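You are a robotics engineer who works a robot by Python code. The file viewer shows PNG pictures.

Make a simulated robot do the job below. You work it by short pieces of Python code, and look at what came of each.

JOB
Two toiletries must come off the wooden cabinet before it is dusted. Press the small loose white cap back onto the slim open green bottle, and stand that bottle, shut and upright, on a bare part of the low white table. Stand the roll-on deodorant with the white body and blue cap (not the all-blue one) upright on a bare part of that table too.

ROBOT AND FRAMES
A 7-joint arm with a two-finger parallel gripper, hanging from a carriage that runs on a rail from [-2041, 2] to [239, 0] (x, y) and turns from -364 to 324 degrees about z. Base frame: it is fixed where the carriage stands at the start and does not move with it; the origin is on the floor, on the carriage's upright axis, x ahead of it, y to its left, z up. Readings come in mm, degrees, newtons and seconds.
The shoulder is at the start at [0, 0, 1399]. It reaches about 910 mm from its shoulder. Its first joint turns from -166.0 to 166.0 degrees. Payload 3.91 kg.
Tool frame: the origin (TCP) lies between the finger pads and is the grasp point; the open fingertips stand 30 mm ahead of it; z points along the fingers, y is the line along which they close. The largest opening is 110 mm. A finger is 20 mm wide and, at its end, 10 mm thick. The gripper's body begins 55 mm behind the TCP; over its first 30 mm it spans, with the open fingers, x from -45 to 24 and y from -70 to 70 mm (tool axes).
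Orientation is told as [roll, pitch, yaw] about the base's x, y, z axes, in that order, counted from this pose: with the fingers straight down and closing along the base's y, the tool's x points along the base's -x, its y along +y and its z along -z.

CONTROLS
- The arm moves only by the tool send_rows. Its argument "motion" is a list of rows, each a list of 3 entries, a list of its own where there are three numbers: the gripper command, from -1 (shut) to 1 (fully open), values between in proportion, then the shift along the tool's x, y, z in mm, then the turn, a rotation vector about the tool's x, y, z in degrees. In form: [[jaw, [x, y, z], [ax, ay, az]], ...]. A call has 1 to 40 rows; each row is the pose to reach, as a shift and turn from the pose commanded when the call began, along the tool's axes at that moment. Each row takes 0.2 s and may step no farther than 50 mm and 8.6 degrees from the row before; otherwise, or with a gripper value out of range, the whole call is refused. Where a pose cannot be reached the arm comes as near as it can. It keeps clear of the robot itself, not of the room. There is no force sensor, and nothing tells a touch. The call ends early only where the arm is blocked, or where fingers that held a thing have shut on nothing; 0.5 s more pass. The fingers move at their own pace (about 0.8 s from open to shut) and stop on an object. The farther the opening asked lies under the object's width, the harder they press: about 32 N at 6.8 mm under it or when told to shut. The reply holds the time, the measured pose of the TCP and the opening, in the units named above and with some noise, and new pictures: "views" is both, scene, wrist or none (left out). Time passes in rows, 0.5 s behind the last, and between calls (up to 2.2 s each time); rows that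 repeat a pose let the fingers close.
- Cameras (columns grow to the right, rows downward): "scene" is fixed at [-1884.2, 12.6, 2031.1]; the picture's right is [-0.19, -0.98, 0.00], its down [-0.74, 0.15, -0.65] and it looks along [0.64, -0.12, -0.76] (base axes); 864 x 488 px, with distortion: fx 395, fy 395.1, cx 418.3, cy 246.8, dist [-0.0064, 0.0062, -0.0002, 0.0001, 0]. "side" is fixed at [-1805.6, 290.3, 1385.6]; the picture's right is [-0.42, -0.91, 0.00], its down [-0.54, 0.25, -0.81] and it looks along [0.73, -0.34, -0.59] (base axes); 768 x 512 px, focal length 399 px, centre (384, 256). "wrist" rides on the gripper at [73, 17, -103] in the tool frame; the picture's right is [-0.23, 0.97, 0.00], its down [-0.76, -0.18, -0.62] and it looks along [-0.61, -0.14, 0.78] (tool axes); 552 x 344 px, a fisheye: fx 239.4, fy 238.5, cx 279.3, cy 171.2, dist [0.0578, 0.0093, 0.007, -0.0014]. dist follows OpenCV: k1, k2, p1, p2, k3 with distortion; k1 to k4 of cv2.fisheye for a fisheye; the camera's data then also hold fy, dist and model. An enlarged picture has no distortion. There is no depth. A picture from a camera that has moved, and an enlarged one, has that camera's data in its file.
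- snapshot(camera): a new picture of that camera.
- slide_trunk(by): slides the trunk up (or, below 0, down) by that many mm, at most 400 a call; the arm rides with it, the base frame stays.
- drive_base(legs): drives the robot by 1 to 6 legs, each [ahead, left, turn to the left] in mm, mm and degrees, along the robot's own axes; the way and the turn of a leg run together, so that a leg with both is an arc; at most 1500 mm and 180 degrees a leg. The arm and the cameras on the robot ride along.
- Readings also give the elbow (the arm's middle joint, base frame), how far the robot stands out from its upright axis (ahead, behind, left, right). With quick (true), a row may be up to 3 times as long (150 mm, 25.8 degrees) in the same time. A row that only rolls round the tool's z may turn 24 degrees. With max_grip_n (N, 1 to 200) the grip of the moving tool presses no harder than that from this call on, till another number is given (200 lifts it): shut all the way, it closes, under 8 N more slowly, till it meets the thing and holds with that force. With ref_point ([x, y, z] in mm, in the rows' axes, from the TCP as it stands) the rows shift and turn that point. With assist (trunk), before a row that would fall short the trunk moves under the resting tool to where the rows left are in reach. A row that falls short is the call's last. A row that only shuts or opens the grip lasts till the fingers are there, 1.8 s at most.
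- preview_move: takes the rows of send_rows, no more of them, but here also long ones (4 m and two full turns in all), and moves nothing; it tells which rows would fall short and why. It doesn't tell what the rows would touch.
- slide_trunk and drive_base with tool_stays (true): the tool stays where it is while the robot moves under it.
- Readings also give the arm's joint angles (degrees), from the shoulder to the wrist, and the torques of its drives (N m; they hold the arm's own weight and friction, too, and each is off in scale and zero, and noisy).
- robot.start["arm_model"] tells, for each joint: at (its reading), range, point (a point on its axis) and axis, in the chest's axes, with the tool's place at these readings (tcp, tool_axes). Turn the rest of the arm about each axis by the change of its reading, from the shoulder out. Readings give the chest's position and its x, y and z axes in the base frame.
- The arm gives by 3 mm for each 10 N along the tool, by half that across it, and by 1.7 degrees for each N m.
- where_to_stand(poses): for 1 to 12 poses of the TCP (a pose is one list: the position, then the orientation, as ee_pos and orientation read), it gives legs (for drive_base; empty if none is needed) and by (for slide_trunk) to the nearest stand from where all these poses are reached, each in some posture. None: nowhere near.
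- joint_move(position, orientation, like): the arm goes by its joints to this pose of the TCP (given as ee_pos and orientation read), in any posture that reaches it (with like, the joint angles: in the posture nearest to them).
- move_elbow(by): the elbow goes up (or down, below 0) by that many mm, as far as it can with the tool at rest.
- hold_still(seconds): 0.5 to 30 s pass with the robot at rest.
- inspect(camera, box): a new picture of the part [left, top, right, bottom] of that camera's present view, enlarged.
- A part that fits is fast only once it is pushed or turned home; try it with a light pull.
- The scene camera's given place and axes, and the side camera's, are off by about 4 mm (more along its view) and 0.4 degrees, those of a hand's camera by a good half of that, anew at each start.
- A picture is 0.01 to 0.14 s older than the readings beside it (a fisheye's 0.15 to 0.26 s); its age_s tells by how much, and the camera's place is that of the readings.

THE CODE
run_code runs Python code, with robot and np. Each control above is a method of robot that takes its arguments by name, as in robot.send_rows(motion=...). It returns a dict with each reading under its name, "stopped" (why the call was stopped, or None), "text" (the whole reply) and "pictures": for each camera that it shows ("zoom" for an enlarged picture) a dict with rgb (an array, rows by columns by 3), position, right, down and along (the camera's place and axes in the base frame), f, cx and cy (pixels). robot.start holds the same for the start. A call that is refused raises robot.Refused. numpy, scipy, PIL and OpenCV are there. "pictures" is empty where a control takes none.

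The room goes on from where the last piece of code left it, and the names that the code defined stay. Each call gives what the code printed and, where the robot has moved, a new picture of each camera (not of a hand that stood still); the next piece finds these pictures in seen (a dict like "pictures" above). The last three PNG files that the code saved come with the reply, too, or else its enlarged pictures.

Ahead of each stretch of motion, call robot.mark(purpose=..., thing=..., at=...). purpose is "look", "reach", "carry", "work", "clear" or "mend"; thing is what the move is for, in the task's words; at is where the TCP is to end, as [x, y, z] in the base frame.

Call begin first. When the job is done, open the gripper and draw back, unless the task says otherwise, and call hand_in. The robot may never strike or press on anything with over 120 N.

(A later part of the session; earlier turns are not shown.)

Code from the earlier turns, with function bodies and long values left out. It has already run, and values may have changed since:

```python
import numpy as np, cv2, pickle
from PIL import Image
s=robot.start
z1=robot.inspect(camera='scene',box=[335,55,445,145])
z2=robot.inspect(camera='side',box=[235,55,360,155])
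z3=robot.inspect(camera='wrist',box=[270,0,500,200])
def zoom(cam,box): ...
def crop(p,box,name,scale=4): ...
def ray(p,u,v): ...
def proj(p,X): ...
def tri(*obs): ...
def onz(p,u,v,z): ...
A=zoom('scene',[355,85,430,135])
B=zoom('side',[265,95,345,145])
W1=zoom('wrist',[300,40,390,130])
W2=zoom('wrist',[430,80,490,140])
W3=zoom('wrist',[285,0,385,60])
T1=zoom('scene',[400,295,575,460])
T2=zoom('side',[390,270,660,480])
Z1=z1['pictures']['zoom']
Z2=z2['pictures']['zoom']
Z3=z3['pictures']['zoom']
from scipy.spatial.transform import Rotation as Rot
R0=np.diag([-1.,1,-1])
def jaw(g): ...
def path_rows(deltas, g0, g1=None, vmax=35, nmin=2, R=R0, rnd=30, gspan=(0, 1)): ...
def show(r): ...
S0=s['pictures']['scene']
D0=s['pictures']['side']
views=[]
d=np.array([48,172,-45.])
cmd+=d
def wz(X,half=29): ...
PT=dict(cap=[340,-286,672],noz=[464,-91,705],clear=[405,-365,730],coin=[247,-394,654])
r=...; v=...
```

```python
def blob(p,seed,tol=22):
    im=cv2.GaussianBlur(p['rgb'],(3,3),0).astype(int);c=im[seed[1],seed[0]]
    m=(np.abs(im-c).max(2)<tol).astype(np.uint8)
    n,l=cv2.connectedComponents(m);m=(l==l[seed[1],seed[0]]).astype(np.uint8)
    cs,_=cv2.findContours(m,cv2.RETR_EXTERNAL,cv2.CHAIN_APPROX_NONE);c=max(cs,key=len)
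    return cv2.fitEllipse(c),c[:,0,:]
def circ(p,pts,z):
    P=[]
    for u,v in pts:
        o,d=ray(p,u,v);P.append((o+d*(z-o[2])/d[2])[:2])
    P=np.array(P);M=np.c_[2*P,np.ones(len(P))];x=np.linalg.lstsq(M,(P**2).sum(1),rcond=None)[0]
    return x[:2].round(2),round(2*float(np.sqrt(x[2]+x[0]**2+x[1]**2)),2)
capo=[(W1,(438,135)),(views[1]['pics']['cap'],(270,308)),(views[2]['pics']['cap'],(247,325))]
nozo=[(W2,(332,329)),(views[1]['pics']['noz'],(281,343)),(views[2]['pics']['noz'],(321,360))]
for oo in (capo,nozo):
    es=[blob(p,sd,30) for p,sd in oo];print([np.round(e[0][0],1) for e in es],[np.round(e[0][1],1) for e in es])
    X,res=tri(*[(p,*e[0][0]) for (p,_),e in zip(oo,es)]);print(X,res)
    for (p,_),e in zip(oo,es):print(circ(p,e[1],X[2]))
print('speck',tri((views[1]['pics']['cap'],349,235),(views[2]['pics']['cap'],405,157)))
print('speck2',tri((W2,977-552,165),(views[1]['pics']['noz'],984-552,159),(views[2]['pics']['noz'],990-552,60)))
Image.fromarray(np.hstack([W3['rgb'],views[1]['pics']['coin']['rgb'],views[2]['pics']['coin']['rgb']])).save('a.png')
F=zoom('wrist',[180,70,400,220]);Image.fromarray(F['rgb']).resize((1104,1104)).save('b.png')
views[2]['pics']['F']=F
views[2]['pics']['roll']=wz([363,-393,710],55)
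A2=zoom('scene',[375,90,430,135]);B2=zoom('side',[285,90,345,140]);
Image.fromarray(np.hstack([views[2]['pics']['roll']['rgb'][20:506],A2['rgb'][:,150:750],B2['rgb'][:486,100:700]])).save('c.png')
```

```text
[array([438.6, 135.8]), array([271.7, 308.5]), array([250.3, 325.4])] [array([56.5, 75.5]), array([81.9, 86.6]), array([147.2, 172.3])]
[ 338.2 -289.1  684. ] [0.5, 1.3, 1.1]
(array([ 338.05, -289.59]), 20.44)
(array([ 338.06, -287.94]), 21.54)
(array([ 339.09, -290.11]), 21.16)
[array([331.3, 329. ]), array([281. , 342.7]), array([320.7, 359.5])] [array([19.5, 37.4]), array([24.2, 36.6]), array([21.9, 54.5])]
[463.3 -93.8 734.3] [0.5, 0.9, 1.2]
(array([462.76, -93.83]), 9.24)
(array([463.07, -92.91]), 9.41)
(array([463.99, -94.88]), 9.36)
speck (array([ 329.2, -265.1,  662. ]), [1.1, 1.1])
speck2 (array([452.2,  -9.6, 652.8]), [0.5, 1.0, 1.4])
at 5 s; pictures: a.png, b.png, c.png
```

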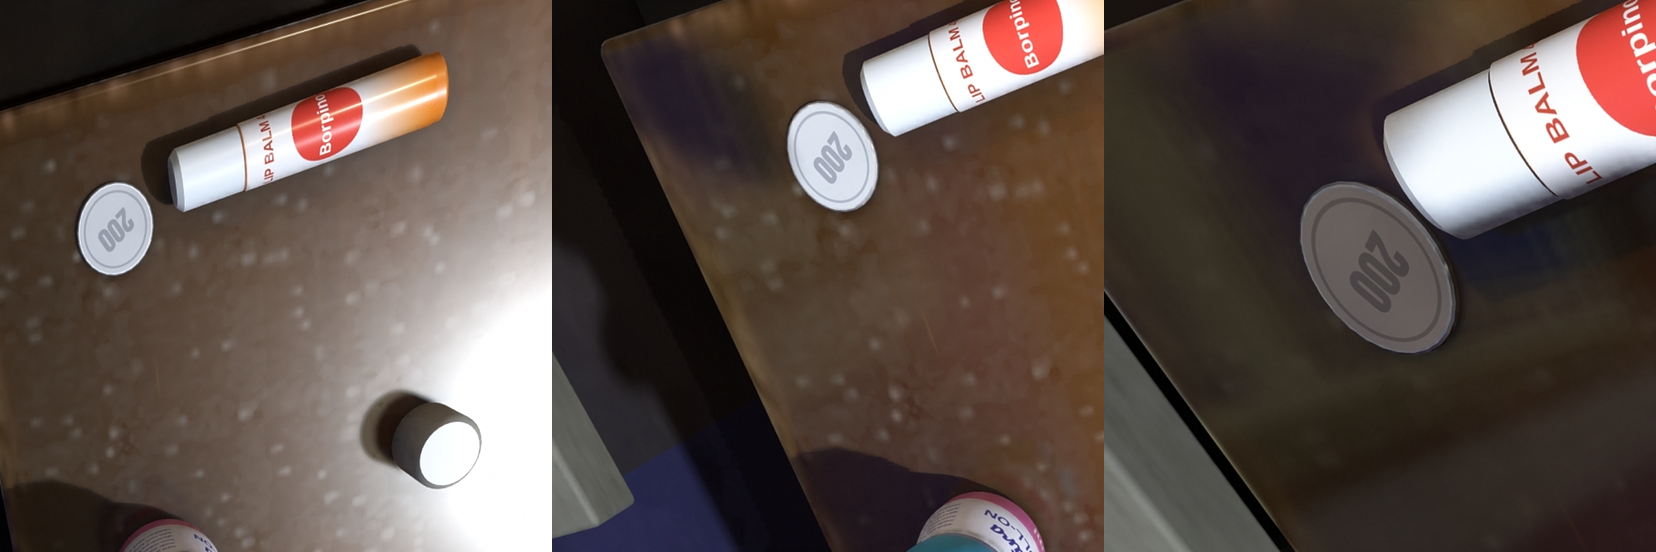

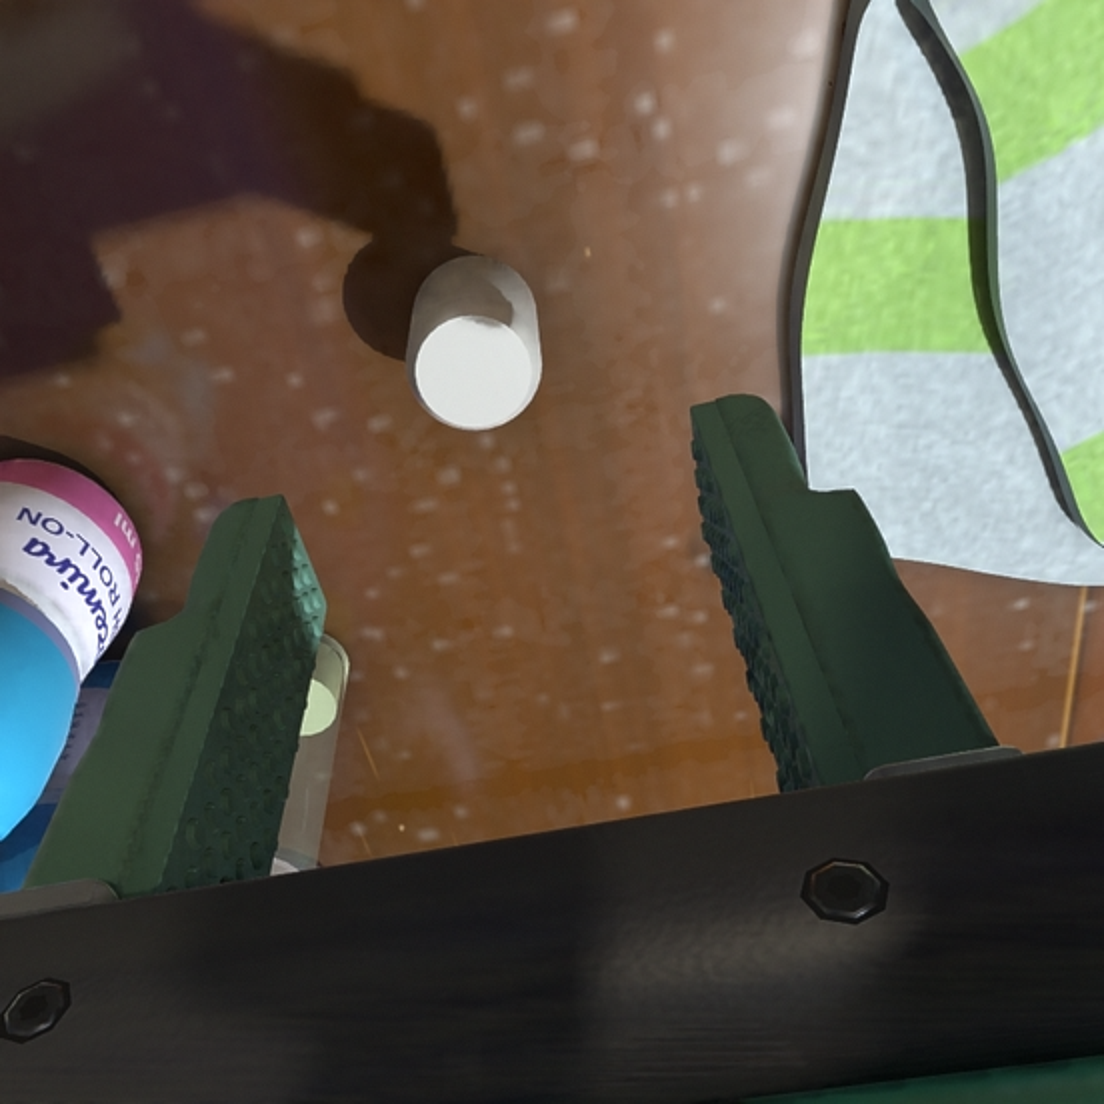

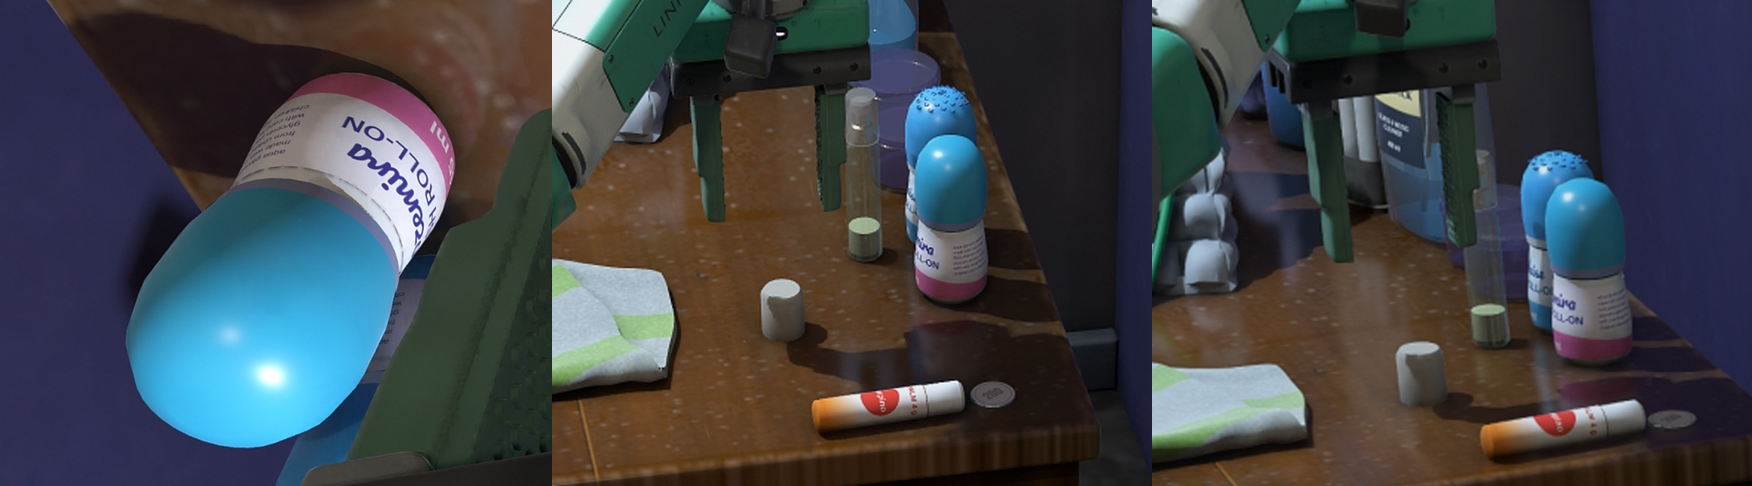

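```python
from scipy.optimize import least_squares
def Rtool(o): return Rot.from_euler('xyz',o,degrees=True).as_matrix()@R0
def Rcam(p):
    U,_,Vt=np.linalg.svd(np.stack([p['right'],p['down'],p['along']],1));return U@Vt
hs=[]
for v in views:
    p=v['pics']['full'];Rt=Rtool(v['r']['orientation'])
    hs.append((Rt.T@(p['position']-v['r']['ee_pos']),Rt.T@Rcam(p)));print(hs[-1][0].round(2),Rot.from_matrix(hs[-1][1]).as_rotvec(degrees=True).round(2))
HP=np.mean([h[0] for h in hs],0);HR=Rot.from_matrix([h[1] for h in hs]).mean().as_matrix()
am=s['arm_model']
def fk(q):
    p=np.array(am['tcp'],float);R=np.array(am['tool_axes'],float).T
    for i in range(6,-1,-1):
        ax=np.array(am['axis'][i],float);ax/=np.linalg.norm(ax)
        Q=Rot.from_rotvec(ax*np.radians(q[i]-am['at'][i])).as_matrix();c=np.array(am['point'][i])
        p=c+Q@(p-c);R=Q@R
    return p,Rot.from_matrix(R@R0.T).as_euler('xyz',degrees=True)
for v in views: print([a.round(2) for a in fk(v['r']['joint angles'])],v['cmd'])
def cdir(p,u,v):
    o,d=ray(p,u,v);return Rcam(p).T@d
OBS=[]
def ob(name,i,k,u,v): OBS.append((name,i,cdir(views[i]['pics'][k],u,v)))
ob('cap',0,'W1',438.6,135.8);ob('cap',1,'cap',270,308);ob('cap',2,'cap',247,323)
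ob('noz',0,'W2',331.3,329);ob('noz',1,'noz',281,342.7);ob('noz',2,'noz',320.7,359.5)
ob('t1',1,'cap',349,235);ob('t1',2,'cap',405,157)
ob('t2',0,'W2',425,165);ob('t2',1,'noz',432,159);ob('t2',2,'noz',438,60)
ob('coin',0,'W3',115,228);ob('coin',1,'coin',833-552,156);ob('coin',2,'coin',1378-1104,267)
ob('liq',0,'W1',254.5,381);ob('liq',1,'clear',1482-1104,221)
ob('gl',0,'W2',819.5-552,296);ob('gl',1,'noz',791-552,304);ob('gl',2,'noz',775-552,269)
FO=[(cdir(F,141.3,247.8),(1,-1)),(cdir(F,345.3,203.3),(1,1)),(cdir(F,163,303.5),(-1,-1))]
def BA(useF=True,sp=.45,so=.1):
    names=sorted({o[0] for o in OBS});nv=len(views)
    X0=[]
    for n in names:
        A_=np.zeros((3,3));b=np.zeros(3)
        for m,i,d in OBS:
            if m==n:
                p=views[i]['pics']['full'];dd=Rcam(p)@d;M=np.eye(3)-np.outer(dd,dd);A_+=M;b+=M@p['position']
        X0+=list(np.linalg.solve(A_,b))
    x0=np.r_[np.zeros(6+6*nv),654,28,X0]
    def un(x):
        hp=HP+x[:3];hr=Rot.from_rotvec(x[3:6],degrees=True).as_matrix()@HR;T=[]
        for i,v in enumerate(views):
            e=x[6+6*i:12+6*i];T.append((np.array(v['r']['ee_pos'])+e[:3],Rtool(np.array(v['r']['orientation'])+e[3:])))
        return hp,hr,T,x[6+6*nv],x[7+6*nv],dict(zip(names,x[8+6*nv:].reshape(-1,3)))
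    def f(x):
        hp,hr,T,zt,hg,P=un(x);r=list(x[:3]/2)+list(x[3:6]/.22)
        for i,v in enumerate(views):
            e=x[6+6*i:12+6*i];r+=list(e[:3]/sp)+list(e[3:]/so)
            if v.get('cmd') is not None: r+=list((T[i][0]-v['cmd'])/.6)+list((np.array(v['r']['orientation'])+e[3:])/.1)
        for n,i,d in OBS:
            c=hr.T@(T[i][1].T@(P[n]-T[i][0])-hp);r+=list((c/np.linalg.norm(c)-d)/.0006)
        for n in names:
            if n[0]=='t':r.append((P[n][2]-zt)/.1)
        r.append((P['coin'][2]-zt-1.8)/.5)
        r.append((hg-28)/1)
        if useF:
            for d,(a,b) in FO:
                c=hr.T@(np.array([10*a,hg*b,30])-hp);r+=list((c/np.linalg.norm(c)-d)/.004)
        return np.array(r)
    o=least_squares(f,x0);sd=np.sqrt(np.diag(np.linalg.inv(o.jac.T@o.jac)))
    hp,hr,T,zt,hg,P=un(o.x)
    print('cost',round(o.cost,1),'he',o.x[:6].round(2),sd[:6].round(2),'zt',round(zt,1),round(sd[6+6*nv],2),'hg',round(hg,1))
    for t in T:print('  ',t[0].round(2),Rot.from_matrix(t[1]@R0.T).as_euler('xyz',degrees=True).round(2))
    print({n:P[n].round(1).tolist() for n in names})
    return hp,hr,T,zt,P
BA(False);hp,hr,T,zt,P=BA(True)
```

```text
[  73.7    16.02 -104.03] [-27.45 -34.49  98.71]
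[  74.9    16.64 -104.16] [-27.59 -34.47  98.69]
[  73.7    17.02 -102.83] [-27.44 -34.63  98.58]
[array([ 290.58, -458.87, -385.12]), array([-0.03,  0.03, -0.  ])] [ 290.8 -458.8 1013.8]
[array([ 338.39, -286.81, -430.42]), array([ 0.04, -0.23, -0.14])] [ 338.8 -286.8  968.8]
[array([ 338.47, -286.62, -430.49]), array([ 0.07, -0.24, -0.03])] [ 338.8 -286.8  768.8]
cost 9.1 he [-0.01 -0.    0.03  0.14 -0.09 -0.  ] [2.   2.   2.   0.1  0.12 0.17] zt 658.0 2.17 hg 28.0
   [ 291.05 -458.23 1013.6 ] [-0.06  0.01 -0.  ]
   [ 338.73 -287.13  968.55] [-0.07 -0.09 -0.13]
   [ 338.56 -286.73  768.99] [ 0.12 -0.13 -0.07]
{'cap': [338.1, -290.5, 685.0], 'coin': [245.5, -398.5, 659.9], 'gl': [461.6, -96.3, 706.9], 'liq': [411.6, -351.6, 676.7], 'noz': [461.4, -96.6, 736.5], 't1': [330.5, -266.4, 658.0], 't2': [448.9, -15.6, 658.0]}
cost 9.5 he [-0.44 -0.13 -0.18  0.14 -0.1  -0.01] [0.94 0.51 1.63 0.1  0.12 0.16] zt 658.2 1.82 hg 28.5
   [ 291.05 -458.23 1013.6 ] [-0.06  0.01 -0.  ]
   [ 338.72 -287.12  968.55] [-0.07 -0.09 -0.13]
   [ 338.57 -286.73  768.99] [ 0.12 -0.13 -0.07]
{'cap': [338.6, -290.7, 685.3], 'coin': [246.0, -398.6, 660.1], 'gl': [462.0, -96.4, 707.1], 'liq': [412.1, -351.8, 676.9], 'noz': [461.8, -96.7, 736.7], 't1': [331.0, -266.5, 658.2], 't2': [449.3, -15.7, 658.2]}
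at 5 s; pictures: none, as the robot has not moved
```

```python
def go(targets,g0,g1=None,vmax=35,extra=[],views_='wrist',nmin=2,rnd=30,gspan=(0,1),**kw):
    global cmd
    rows=path_rows([np.array(t,float)-cmd for t in targets],g0,g1,vmax=vmax,nmin=nmin,rnd=rnd,gspan=gspan)
    rows+=[[jaw(g),rows[-1][1],[0,0,0]] for g in extra]
    r=robot.send_rows(motion=rows,views=views_,**kw);show(r);cmd=np.array(targets[-1],float);return r
def addview(r,pts):
    v=dict(cmd=cmd.copy(),r=r,pics=dict(full=robot.snapshot(camera='wrist')['pictures']['wrist']))
    for k,(X,h) in pts.items():v['pics'][k]=wz(X,h)
    views.append(v);Image.fromarray(np.hstack([v['pics'][k]['rgb'] for k in pts])).save('a.png');print('view',len(views)-1);return v
robot.mark(purpose='reach',thing='small loose white cap',at=[338.8,-290.3,693])
r=go([[338.9,-290.3,693]],56,vmax=26)
v=addview(r,dict(cap=([338.7,-290.4,672],45),noz=([462,-95,700],40),coin=([246,-398,659],30)))
def fixedzoom(X,h=20,name='b.png'):
    out=[]
    for cam,p in(('scene',S0),('side',D0)):
        u,v_=proj(p,X)[0];out.append(zoom(cam,[int(u-h*1.5),int(v_-h),int(u+h*1.5),int(v_+h)]))
    Image.fromarray(np.hstack([out[0]['rgb'][:486],out[1]['rgb'][:486]])).save(name);return out
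fz=fixedzoom([339,-290,690],15)
```

```text
{'stopped': None, 'time_s': 6.3, 'ee_pos': [338.7, -289.8, 691.9], 'orientation': [0.2, -0.1, -0.1], 'finger_gap': 55.4, 'joint angles': [18.6, 11.5, 26.0, 92.5, -4.9, -102.8, -45.1], 'joint torques': [-2.05, 11.57, -0.63, 8.69, 0.14, 0.14, 0.52], 'chest position': [0.2, -0.5, 1198.7], 'robot x, y, heading': [0.1, -2.8, 0.0]}
view 3
at 6 s; pictures: scene, wrist, side, a.png, b.png
```

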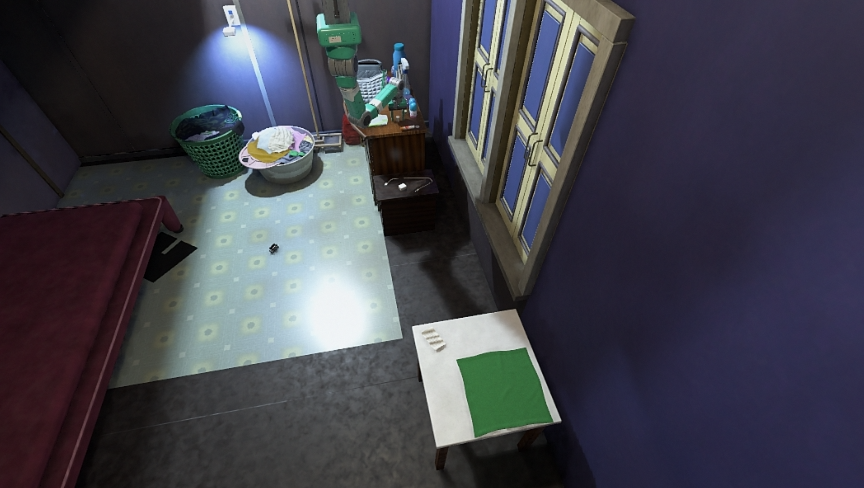

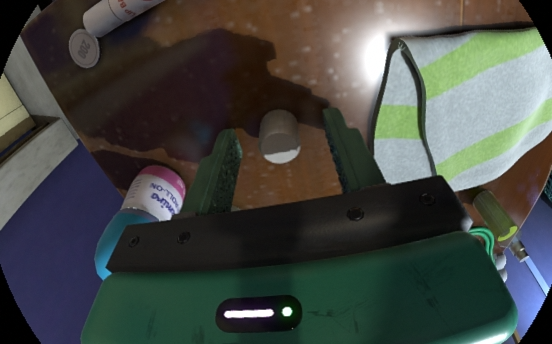

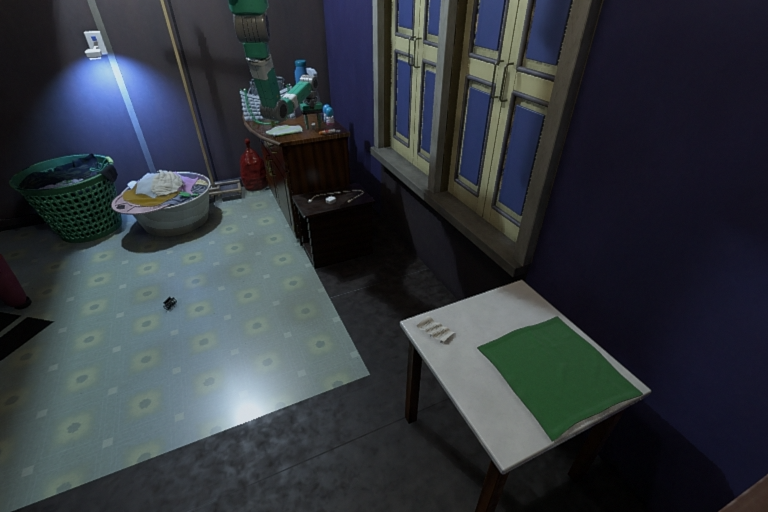

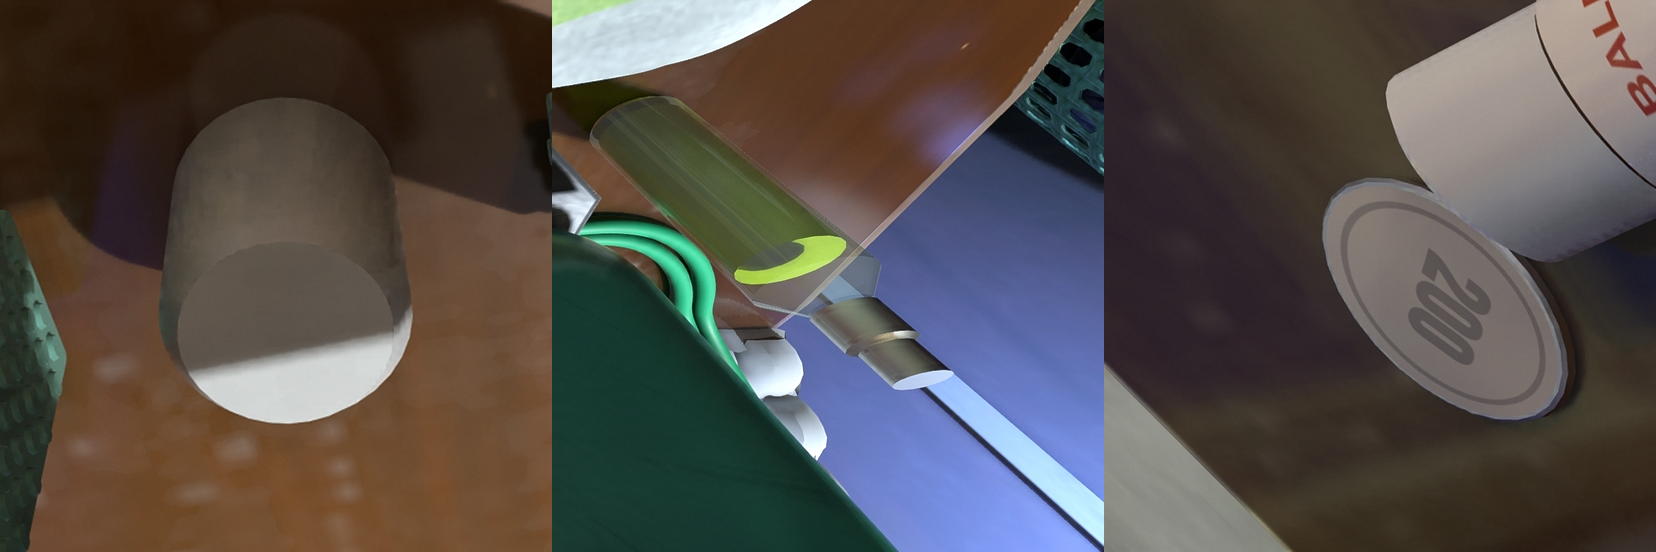

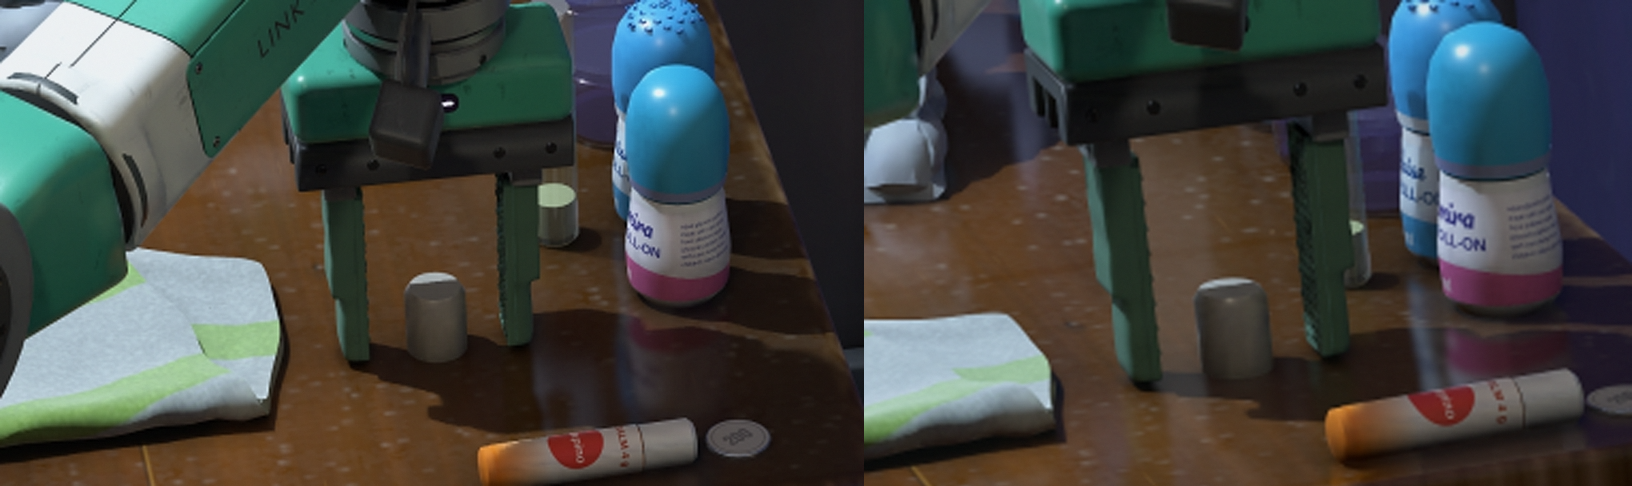

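```python
ob('cap',3,'cap',286,329.5);ob('noz',3,'noz',922-552,379.5);ob('coin',3,'coin',1445-1104,298);ob('t1',3,'cap',491,91);ob('t2',3,'noz',965-552,46);ob('gl',3,'noz',790-552,260)
hp,hr,T,zt,P=BA(True)
def fix(p,i=None):
    q=dict(p)
    if i is None: pos=R0@hp;R=R0@hr   # tool-centred, base-aligned axes
    else: pos=T[i][0]+T[i][1]@hp;R=T[i][1]@hr
    q.update(position=pos,right=R[:,0],down=R[:,1],along=R[:,2]);return q
def ring(c,dia,z,n=72):
    a=np.linspace(0,2*np.pi,n);return np.c_[c[0]+dia/2*np.cos(a),c[1]+dia/2*np.sin(a),np.full(n,z)]
def overlay(p,rings,sc=2):
    im=cv2.resize(p['rgb'],None,fx=sc,fy=sc,interpolation=cv2.INTER_CUBIC)
    for rg in rings:
        for u,v_ in proj(p,rg):cv2.circle(im,(int(round((u+.5)*sc-.5)),int(round((v_+.5)*sc-.5))),1,(255,0,0),-1)
    return im
c=P['cap'];n=P['noz']
print('cap in tool',T[3][1].T@(c-T[3][0]))
im1=overlay(fix(views[3]['pics']['cap'],3),[ring(c,20.3,c[2]),ring(c,24,c[2]-3),ring(c,24,zt)])
im2=overlay(fix(views[3]['pics']['noz'],3),[ring(n,9.5,n[2]),ring(n,13,n[2]-8),ring(n,13,n[2]-17),ring(n,24,n[2]-23),ring(n,24,zt)])
Image.fromarray(np.hstack([im1,im2])).save('a.png')
```

```text
cost 38.8 he [-0.49 -0.15 -0.21  0.13 -0.07 -0.01] [0.92 0.49 1.62 0.08 0.1  0.16] zt 654.6 1.72 hg 28.5
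   [ 290.9  -458.77 1013.72] [-0.12  0.02 -0.  ]
   [ 338.75 -286.96  968.45] [-0.06 -0.09 -0.12]
   [ 338.47 -286.35  767.49] [ 0.07 -0.11 -0.08]
   [ 338.99 -289.98  693.78] [ 0.2  -0.08 -0.05]
{'cap': [339.2, -290.6, 681.4], 'coin': [245.7, -399.4, 656.7], 'gl': [463.5, -94.7, 704.0], 'liq': [413.0, -352.1, 674.0], 'noz': [463.4, -95.0, 733.8], 't1': [331.6, -266.2, 654.6], 't2': [450.7, -13.3, 654.6]}
cap in tool [-0.2366722  -0.61883348 12.40702362]
at 6 s; pictures: none, as the robot has not moved
```

View /workdir/runs/start0/a.png

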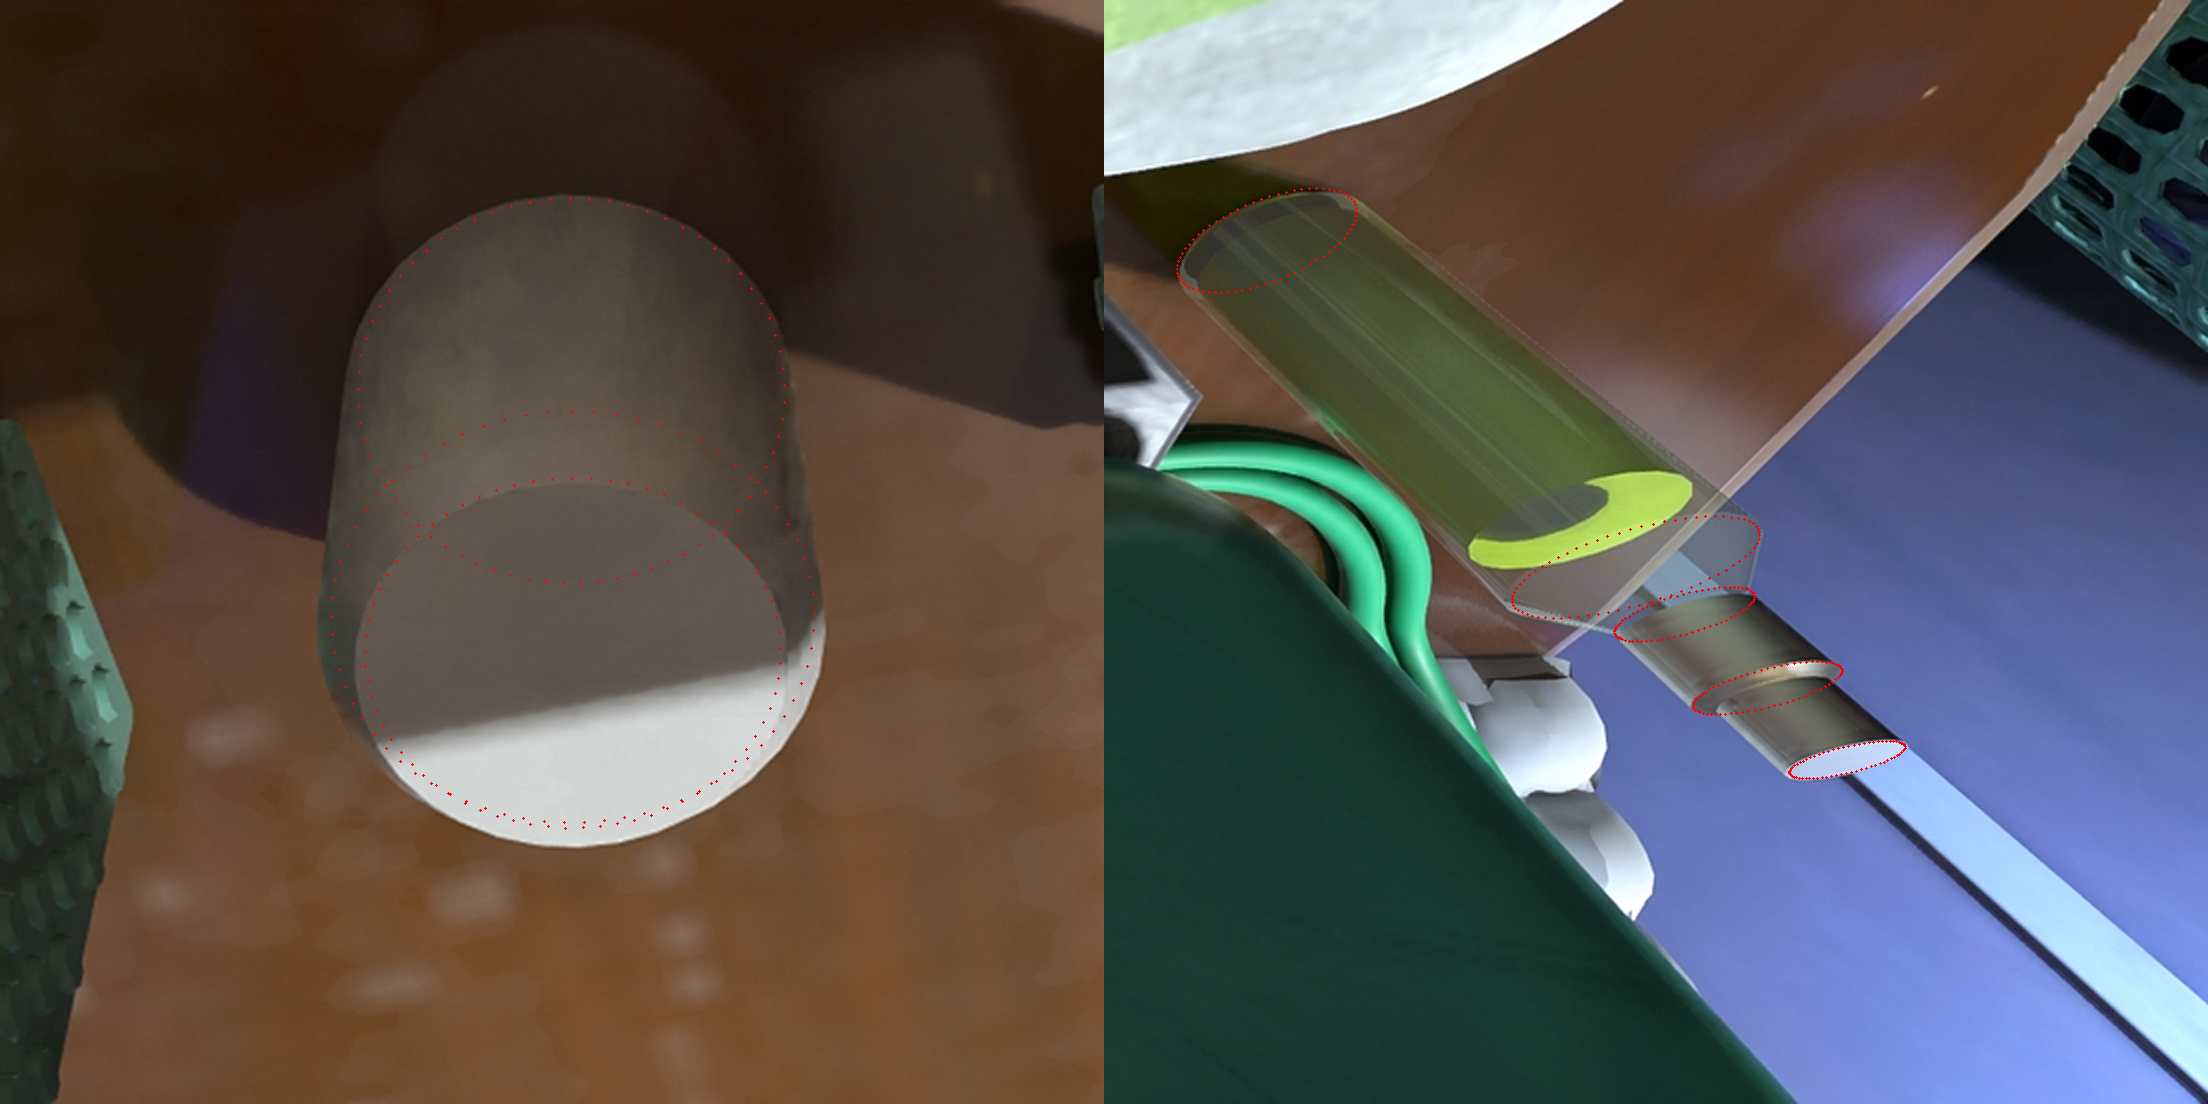

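```python
import itertools
_c=itertools.count(1)
def save(*ims):
    h=min(i.shape[0] for i in ims);n=f'v{next(_c):03d}.png';Image.fromarray(np.hstack([i[:h] for i in ims])).save(n)
def addview(r,pts):
    v=dict(cmd=cmd.copy(),r=r,pics=dict(full=robot.snapshot(camera='wrist')['pictures']['wrist']))
    for k,(X,h) in pts.items():v['pics'][k]=wz(X,h)
    views.append(v);save(*[v['pics'][k]['rgb'] for k in pts]);print('view',len(views)-1);return v
def fixedzoom(X,h=20):
    out=[]
    for cam,p in(('scene',S0),('side',D0)):
        u,v_=proj(p,X)[0];out.append(zoom(cam,[int(u-h*1.5),int(v_-h),int(u+h*1.5),int(v_+h)]))
    save(out[0]['rgb'],out[1]['rgb']);return out
GB=[230,75,330,175]
g_before=zoom('wrist',GB)
r=robot.send_rows(motion=[[-1,[0,0,0],[0,0,0]]],views='wrist');show(r)
g_after=zoom('wrist',GB);save(g_before['rgb'],g_after['rgb'])
fz=fixedzoom([339,-290,690],15)
```

```text
{'stopped': None, 'time_s': 7.1, 'ee_pos': [338.7, -290.7, 693.6], 'orientation': [0.1, -0.2, -0.1], 'finger_gap': 23.9, 'joint angles': [18.5, 11.5, 26.0, 92.6, -4.9, -102.9, -45.0], 'joint torques': [-1.66, 11.75, -0.65, 8.47, -0.03, 0.24, 0.41], 'chest position': [0.3, -0.6, 1198.7], 'robot x, y, heading': [0.1, -2.8, 0.0]}
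at 7 s; pictures: scene, wrist, side, v001.png, v002.png
```

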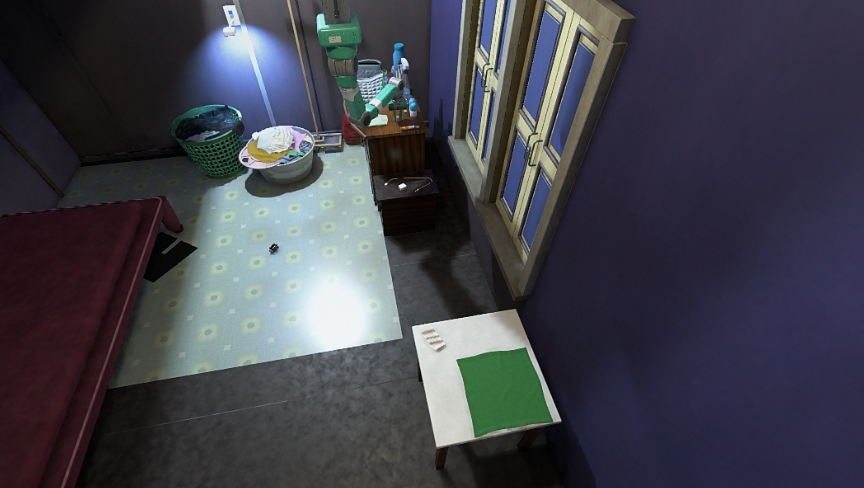

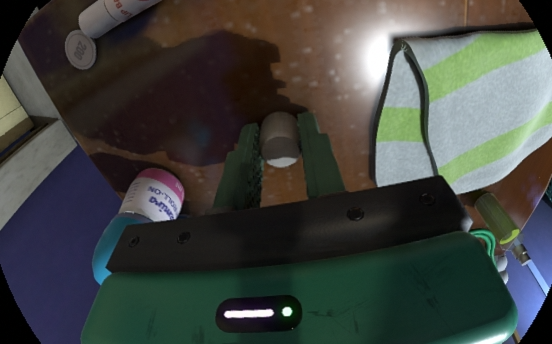

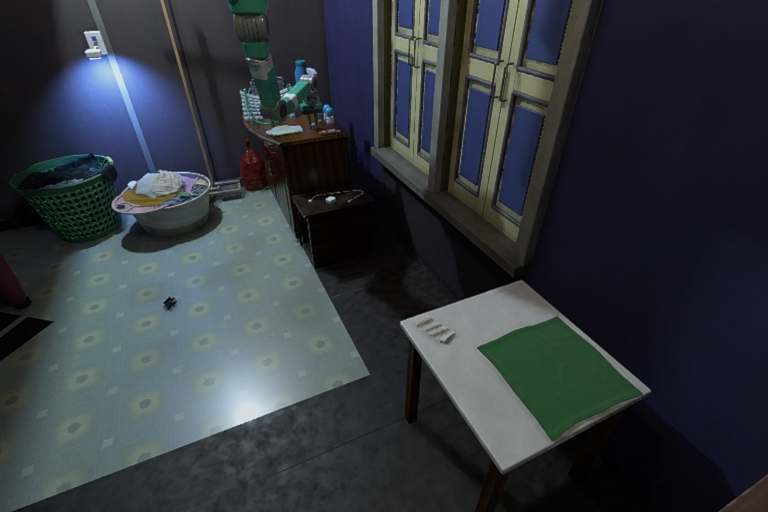

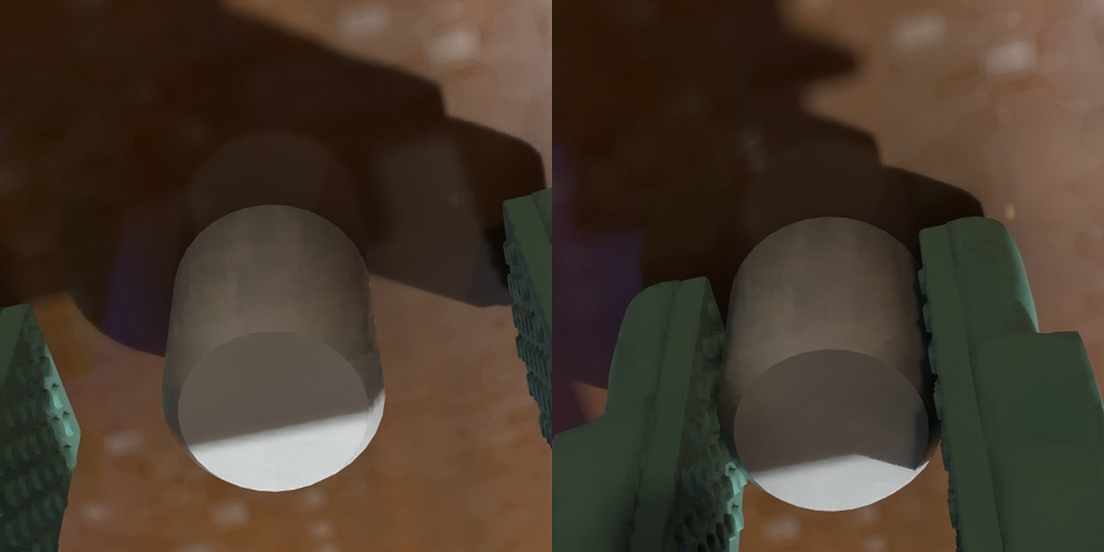

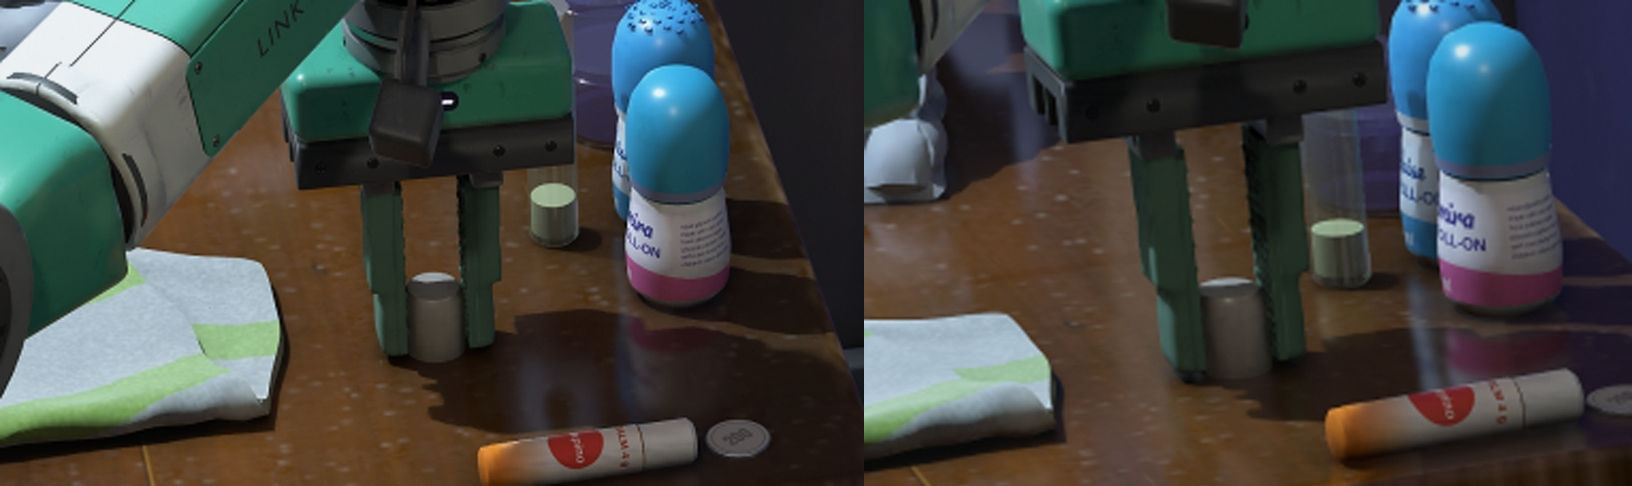

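```python
v=addview(r,dict(cap=([338.7,-290.4,672],45),noz=([462,-95,700],40),coin=([246,-398,659],30)))
tg=[[339,-290,760],[463.3,-95,826],[463.3,-95,818]]
tg=[[339,-288,775],[463.3,-95,819]]
print(robot.preview_move(motion=path_rows([np.array(t)-cmd for t in tg],0,rnd=50))['text'])
```

```text
view 4
every row is in reach
at 7 s; pictures: scene, wrist, side, v003.png
```

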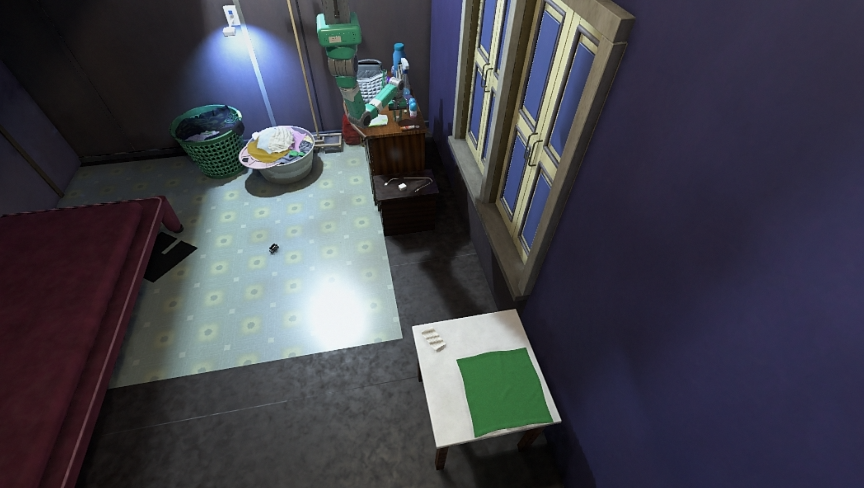

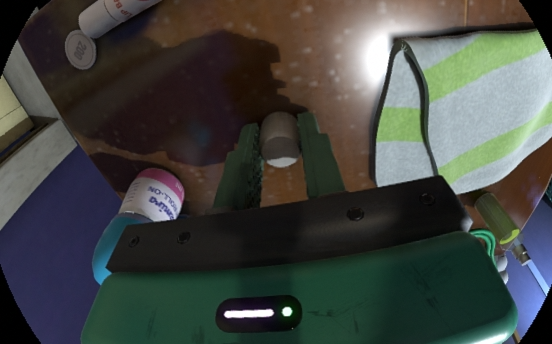

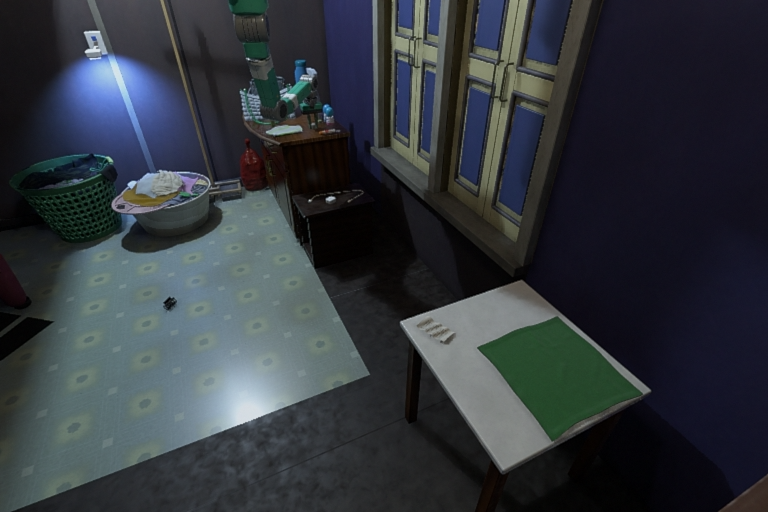

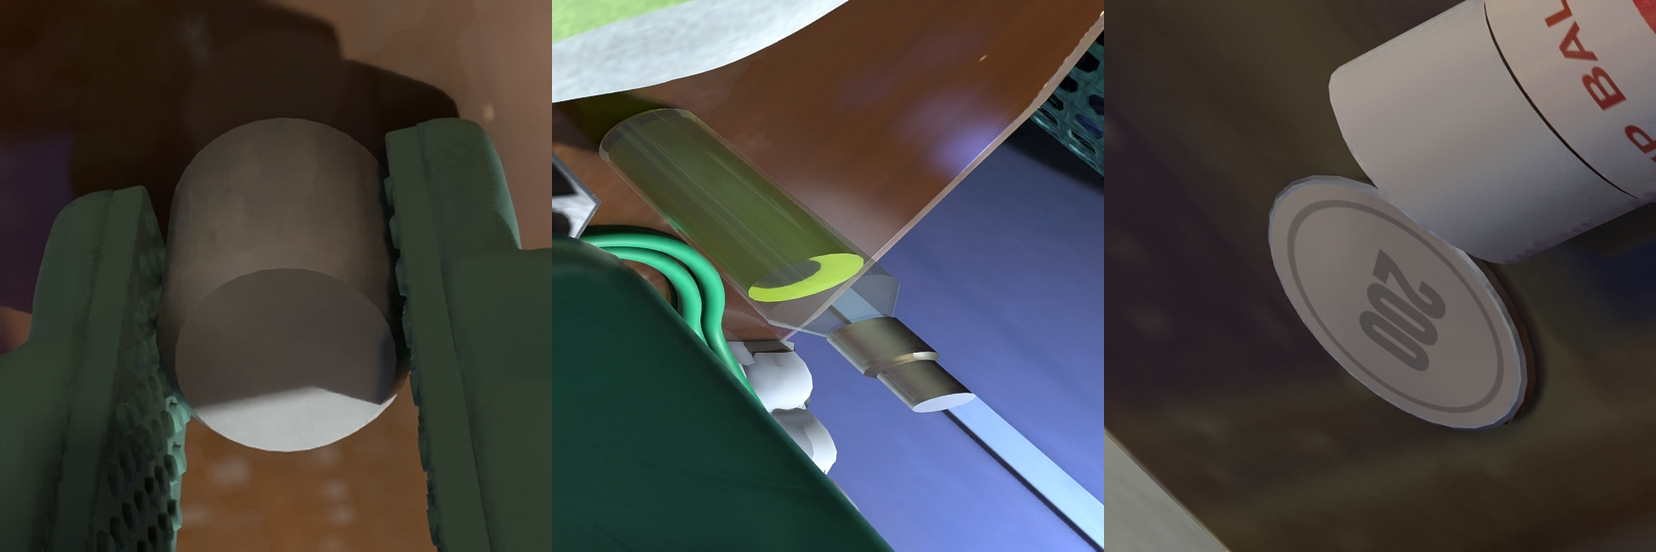

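```python
ob('cap',4,'cap',286,356.5);ob('noz',4,'noz',943.5-552,402.5);ob('coin',4,'coin',1398-1104,301);ob('t1',4,'cap',489,110);ob('t2',4,'noz',982-552,58);ob('gl',4,'noz',806-552,277.5)
views[1]['loose']=4;views[3]['loose']=6;views[2]['loose']=1.5
def BA(useF=True,sp=.5,so=.1):
    names=sorted({o[0] for o in OBS});nv=len(views)
    X0=[]
    for n in names:
        A_=np.zeros((3,3));b=np.zeros(3)
        for m,i,d in OBS:
            if m==n:
                p=views[i]['pics']['full'];dd=Rcam(p)@d;M=np.eye(3)-np.outer(dd,dd);A_+=M;b+=M@p['position']
        X0+=list(np.linalg.solve(A_,b))
    x0=np.r_[np.zeros(6+6*nv),654,28,X0]
    def un(x):
        hp=HP+x[:3];hr=Rot.from_rotvec(x[3:6],degrees=True).as_matrix()@HR;T=[]
        for i,v in enumerate(views):
            e=x[6+6*i:12+6*i];T.append((np.array(v['r']['ee_pos'])+e[:3],Rtool(np.array(v['r']['orientation'])+e[3:])))
        return hp,hr,T,x[6+6*nv],x[7+6*nv],dict(zip(names,x[8+6*nv:].reshape(-1,3)))
    def f(x):
        hp,hr,T,zt,hg,P=un(x);r=list(x[:3]/2)+list(x[3:6]/.22)
        for i,v in enumerate(views):
            L=v.get('loose',1)
            e=x[6+6*i:12+6*i];r+=list(e[:3]/sp/L)+list(e[3:]/so)
            if v.get('cmd') is not None: r+=list((T[i][0]-v['cmd'])/.5/L)+list((np.array(v['r']['orientation'])+e[3:])/.2)
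        for n,i,d in OBS:
            c=hr.T@(T[i][1].T@(P[n]-T[i][0])-hp);r+=list((c/np.linalg.norm(c)-d)/.0006)
        for n in names:
            if n[0]=='t':r.append((P[n][2]-zt)/.1)
        r.append((P['coin'][2]-zt-1.8)/.5)
        r.append((hg-28)/1)
        if useF:
            for d,(a,b) in FO:
                c=hr.T@(np.array([10*a,hg*b,30])-hp);r+=list((c/np.linalg.norm(c)-d)/.004)
        return np.array(r)
    o=least_squares(f,x0);sd=np.sqrt(np.diag(np.linalg.inv(o.jac.T@o.jac)))
    hp,hr,T,zt,hg,P=un(o.x)
    print('cost',round(o.cost,1),'he',o.x[:6].round(2),sd[:6].round(2),'zt',round(zt,1),round(sd[6+6*nv],2),'hg',round(hg,1))
    for t in T:print('  ',t[0].round(2),Rot.from_matrix(t[1]@R0.T).as_euler('xyz',degrees=True).round(2))
    print({n:P[n].round(1).tolist() for n in names})
    return hp,hr,T,zt,P
hp,hr,T,zt,P=BA()
capT=T[4][1].T@(P['cap']-T[4][0]);print('cap in tool',capT)
xy=(cmd+P['noz']-P['cap'])[:2];print(xy)
assert np.linalg.norm(xy-[463,-95])<4
robot.mark(purpose='carry',thing='small loose white cap',at=[float(xy[0]),float(xy[1]),775])
r=go([[339,-288,775],[xy[0],xy[1],819]],0,vmax=40,rnd=50,extra=[0,0])
v=addview(r,dict(cap=([xy[0],xy[1],770],50),noz=([xy[0],xy[1],705],29),t2=(P['t2'],29),t1=(P['t1'],29)))
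```

```text
cost 20.8 he [-0.5  -0.42 -0.3  -0.   -0.07  0.01] [0.94 0.5  1.63 0.09 0.12 0.18] zt 659.0 1.73 hg 28.5
   [ 291.   -458.39 1013.58] [-0.1   0.02 -0.04]
   [ 338.48 -287.8   968.61] [-0.07 -0.14 -0.17]
   [ 338.42 -286.8   769.37] [ 0.09 -0.17 -0.12]
   [ 338.91 -290.17  696.77] [ 0.17 -0.09 -0.1 ]
   [ 338.89 -290.47  693.06] [ 0.15 -0.19 -0.06]
{'cap': [338.5, -290.5, 685.4], 'coin': [245.7, -398.2, 660.9], 'gl': [461.7, -96.9, 708.3], 'liq': [411.7, -351.7, 677.6], 'noz': [461.6, -97.3, 737.8], 't1': [330.8, -266.6, 659.0], 't2': [449.5, -15.6, 659.0]}
cap in tool [ 0.41267861 -0.09353338  7.68457926]
[461.98189223 -97.07423346]
{'stopped': None, 'time_s': 10.2, 'ee_pos': [462.8, -95.6, 818.6], 'orientation': [0.1, -0.2, -0.1], 'finger_gap': 23.9, 'joint angles': [-33.2, 32.3, 60.6, 101.1, -30.7, -114.7, -37.1], 'joint torques': [-2.36, 12.33, -4.63, 7.68, 0.17, 0.3, 0.42], 'chest position': [-0.6, 0.8, 1199.2], 'robot x, y, heading': [0.1, -2.8, 0.0]}
view 5
at 10 s; pictures: scene, wrist, side
```

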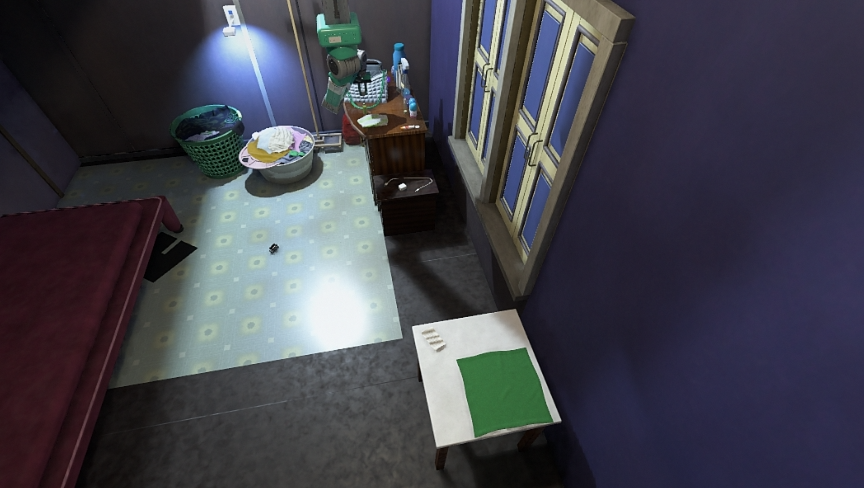

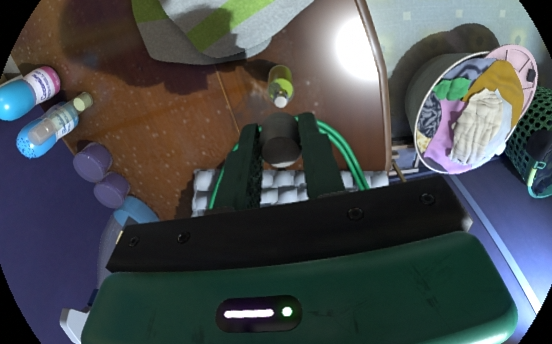

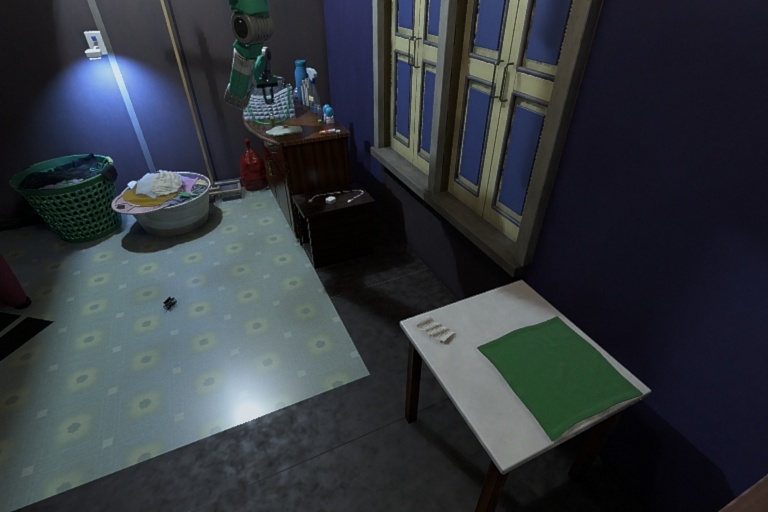

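```python
import time
save(*[v['pics'][k]['rgb'] for k in('cap','noz','t2')])
g5=zoom('wrist',GB);v['pics']['liq']=wz(P['liq'],29);v['pics']['roll']=wz([360,-396,710],45)
save(g5['rgb'],v['pics']['liq']['rgb'],v['pics']['t1']['rgb'])
fz5=fixedzoom([462,-96,740],16)
time.sleep(1)
```

```text
at 10 s; pictures: v005.png, v006.png, v007.png
```

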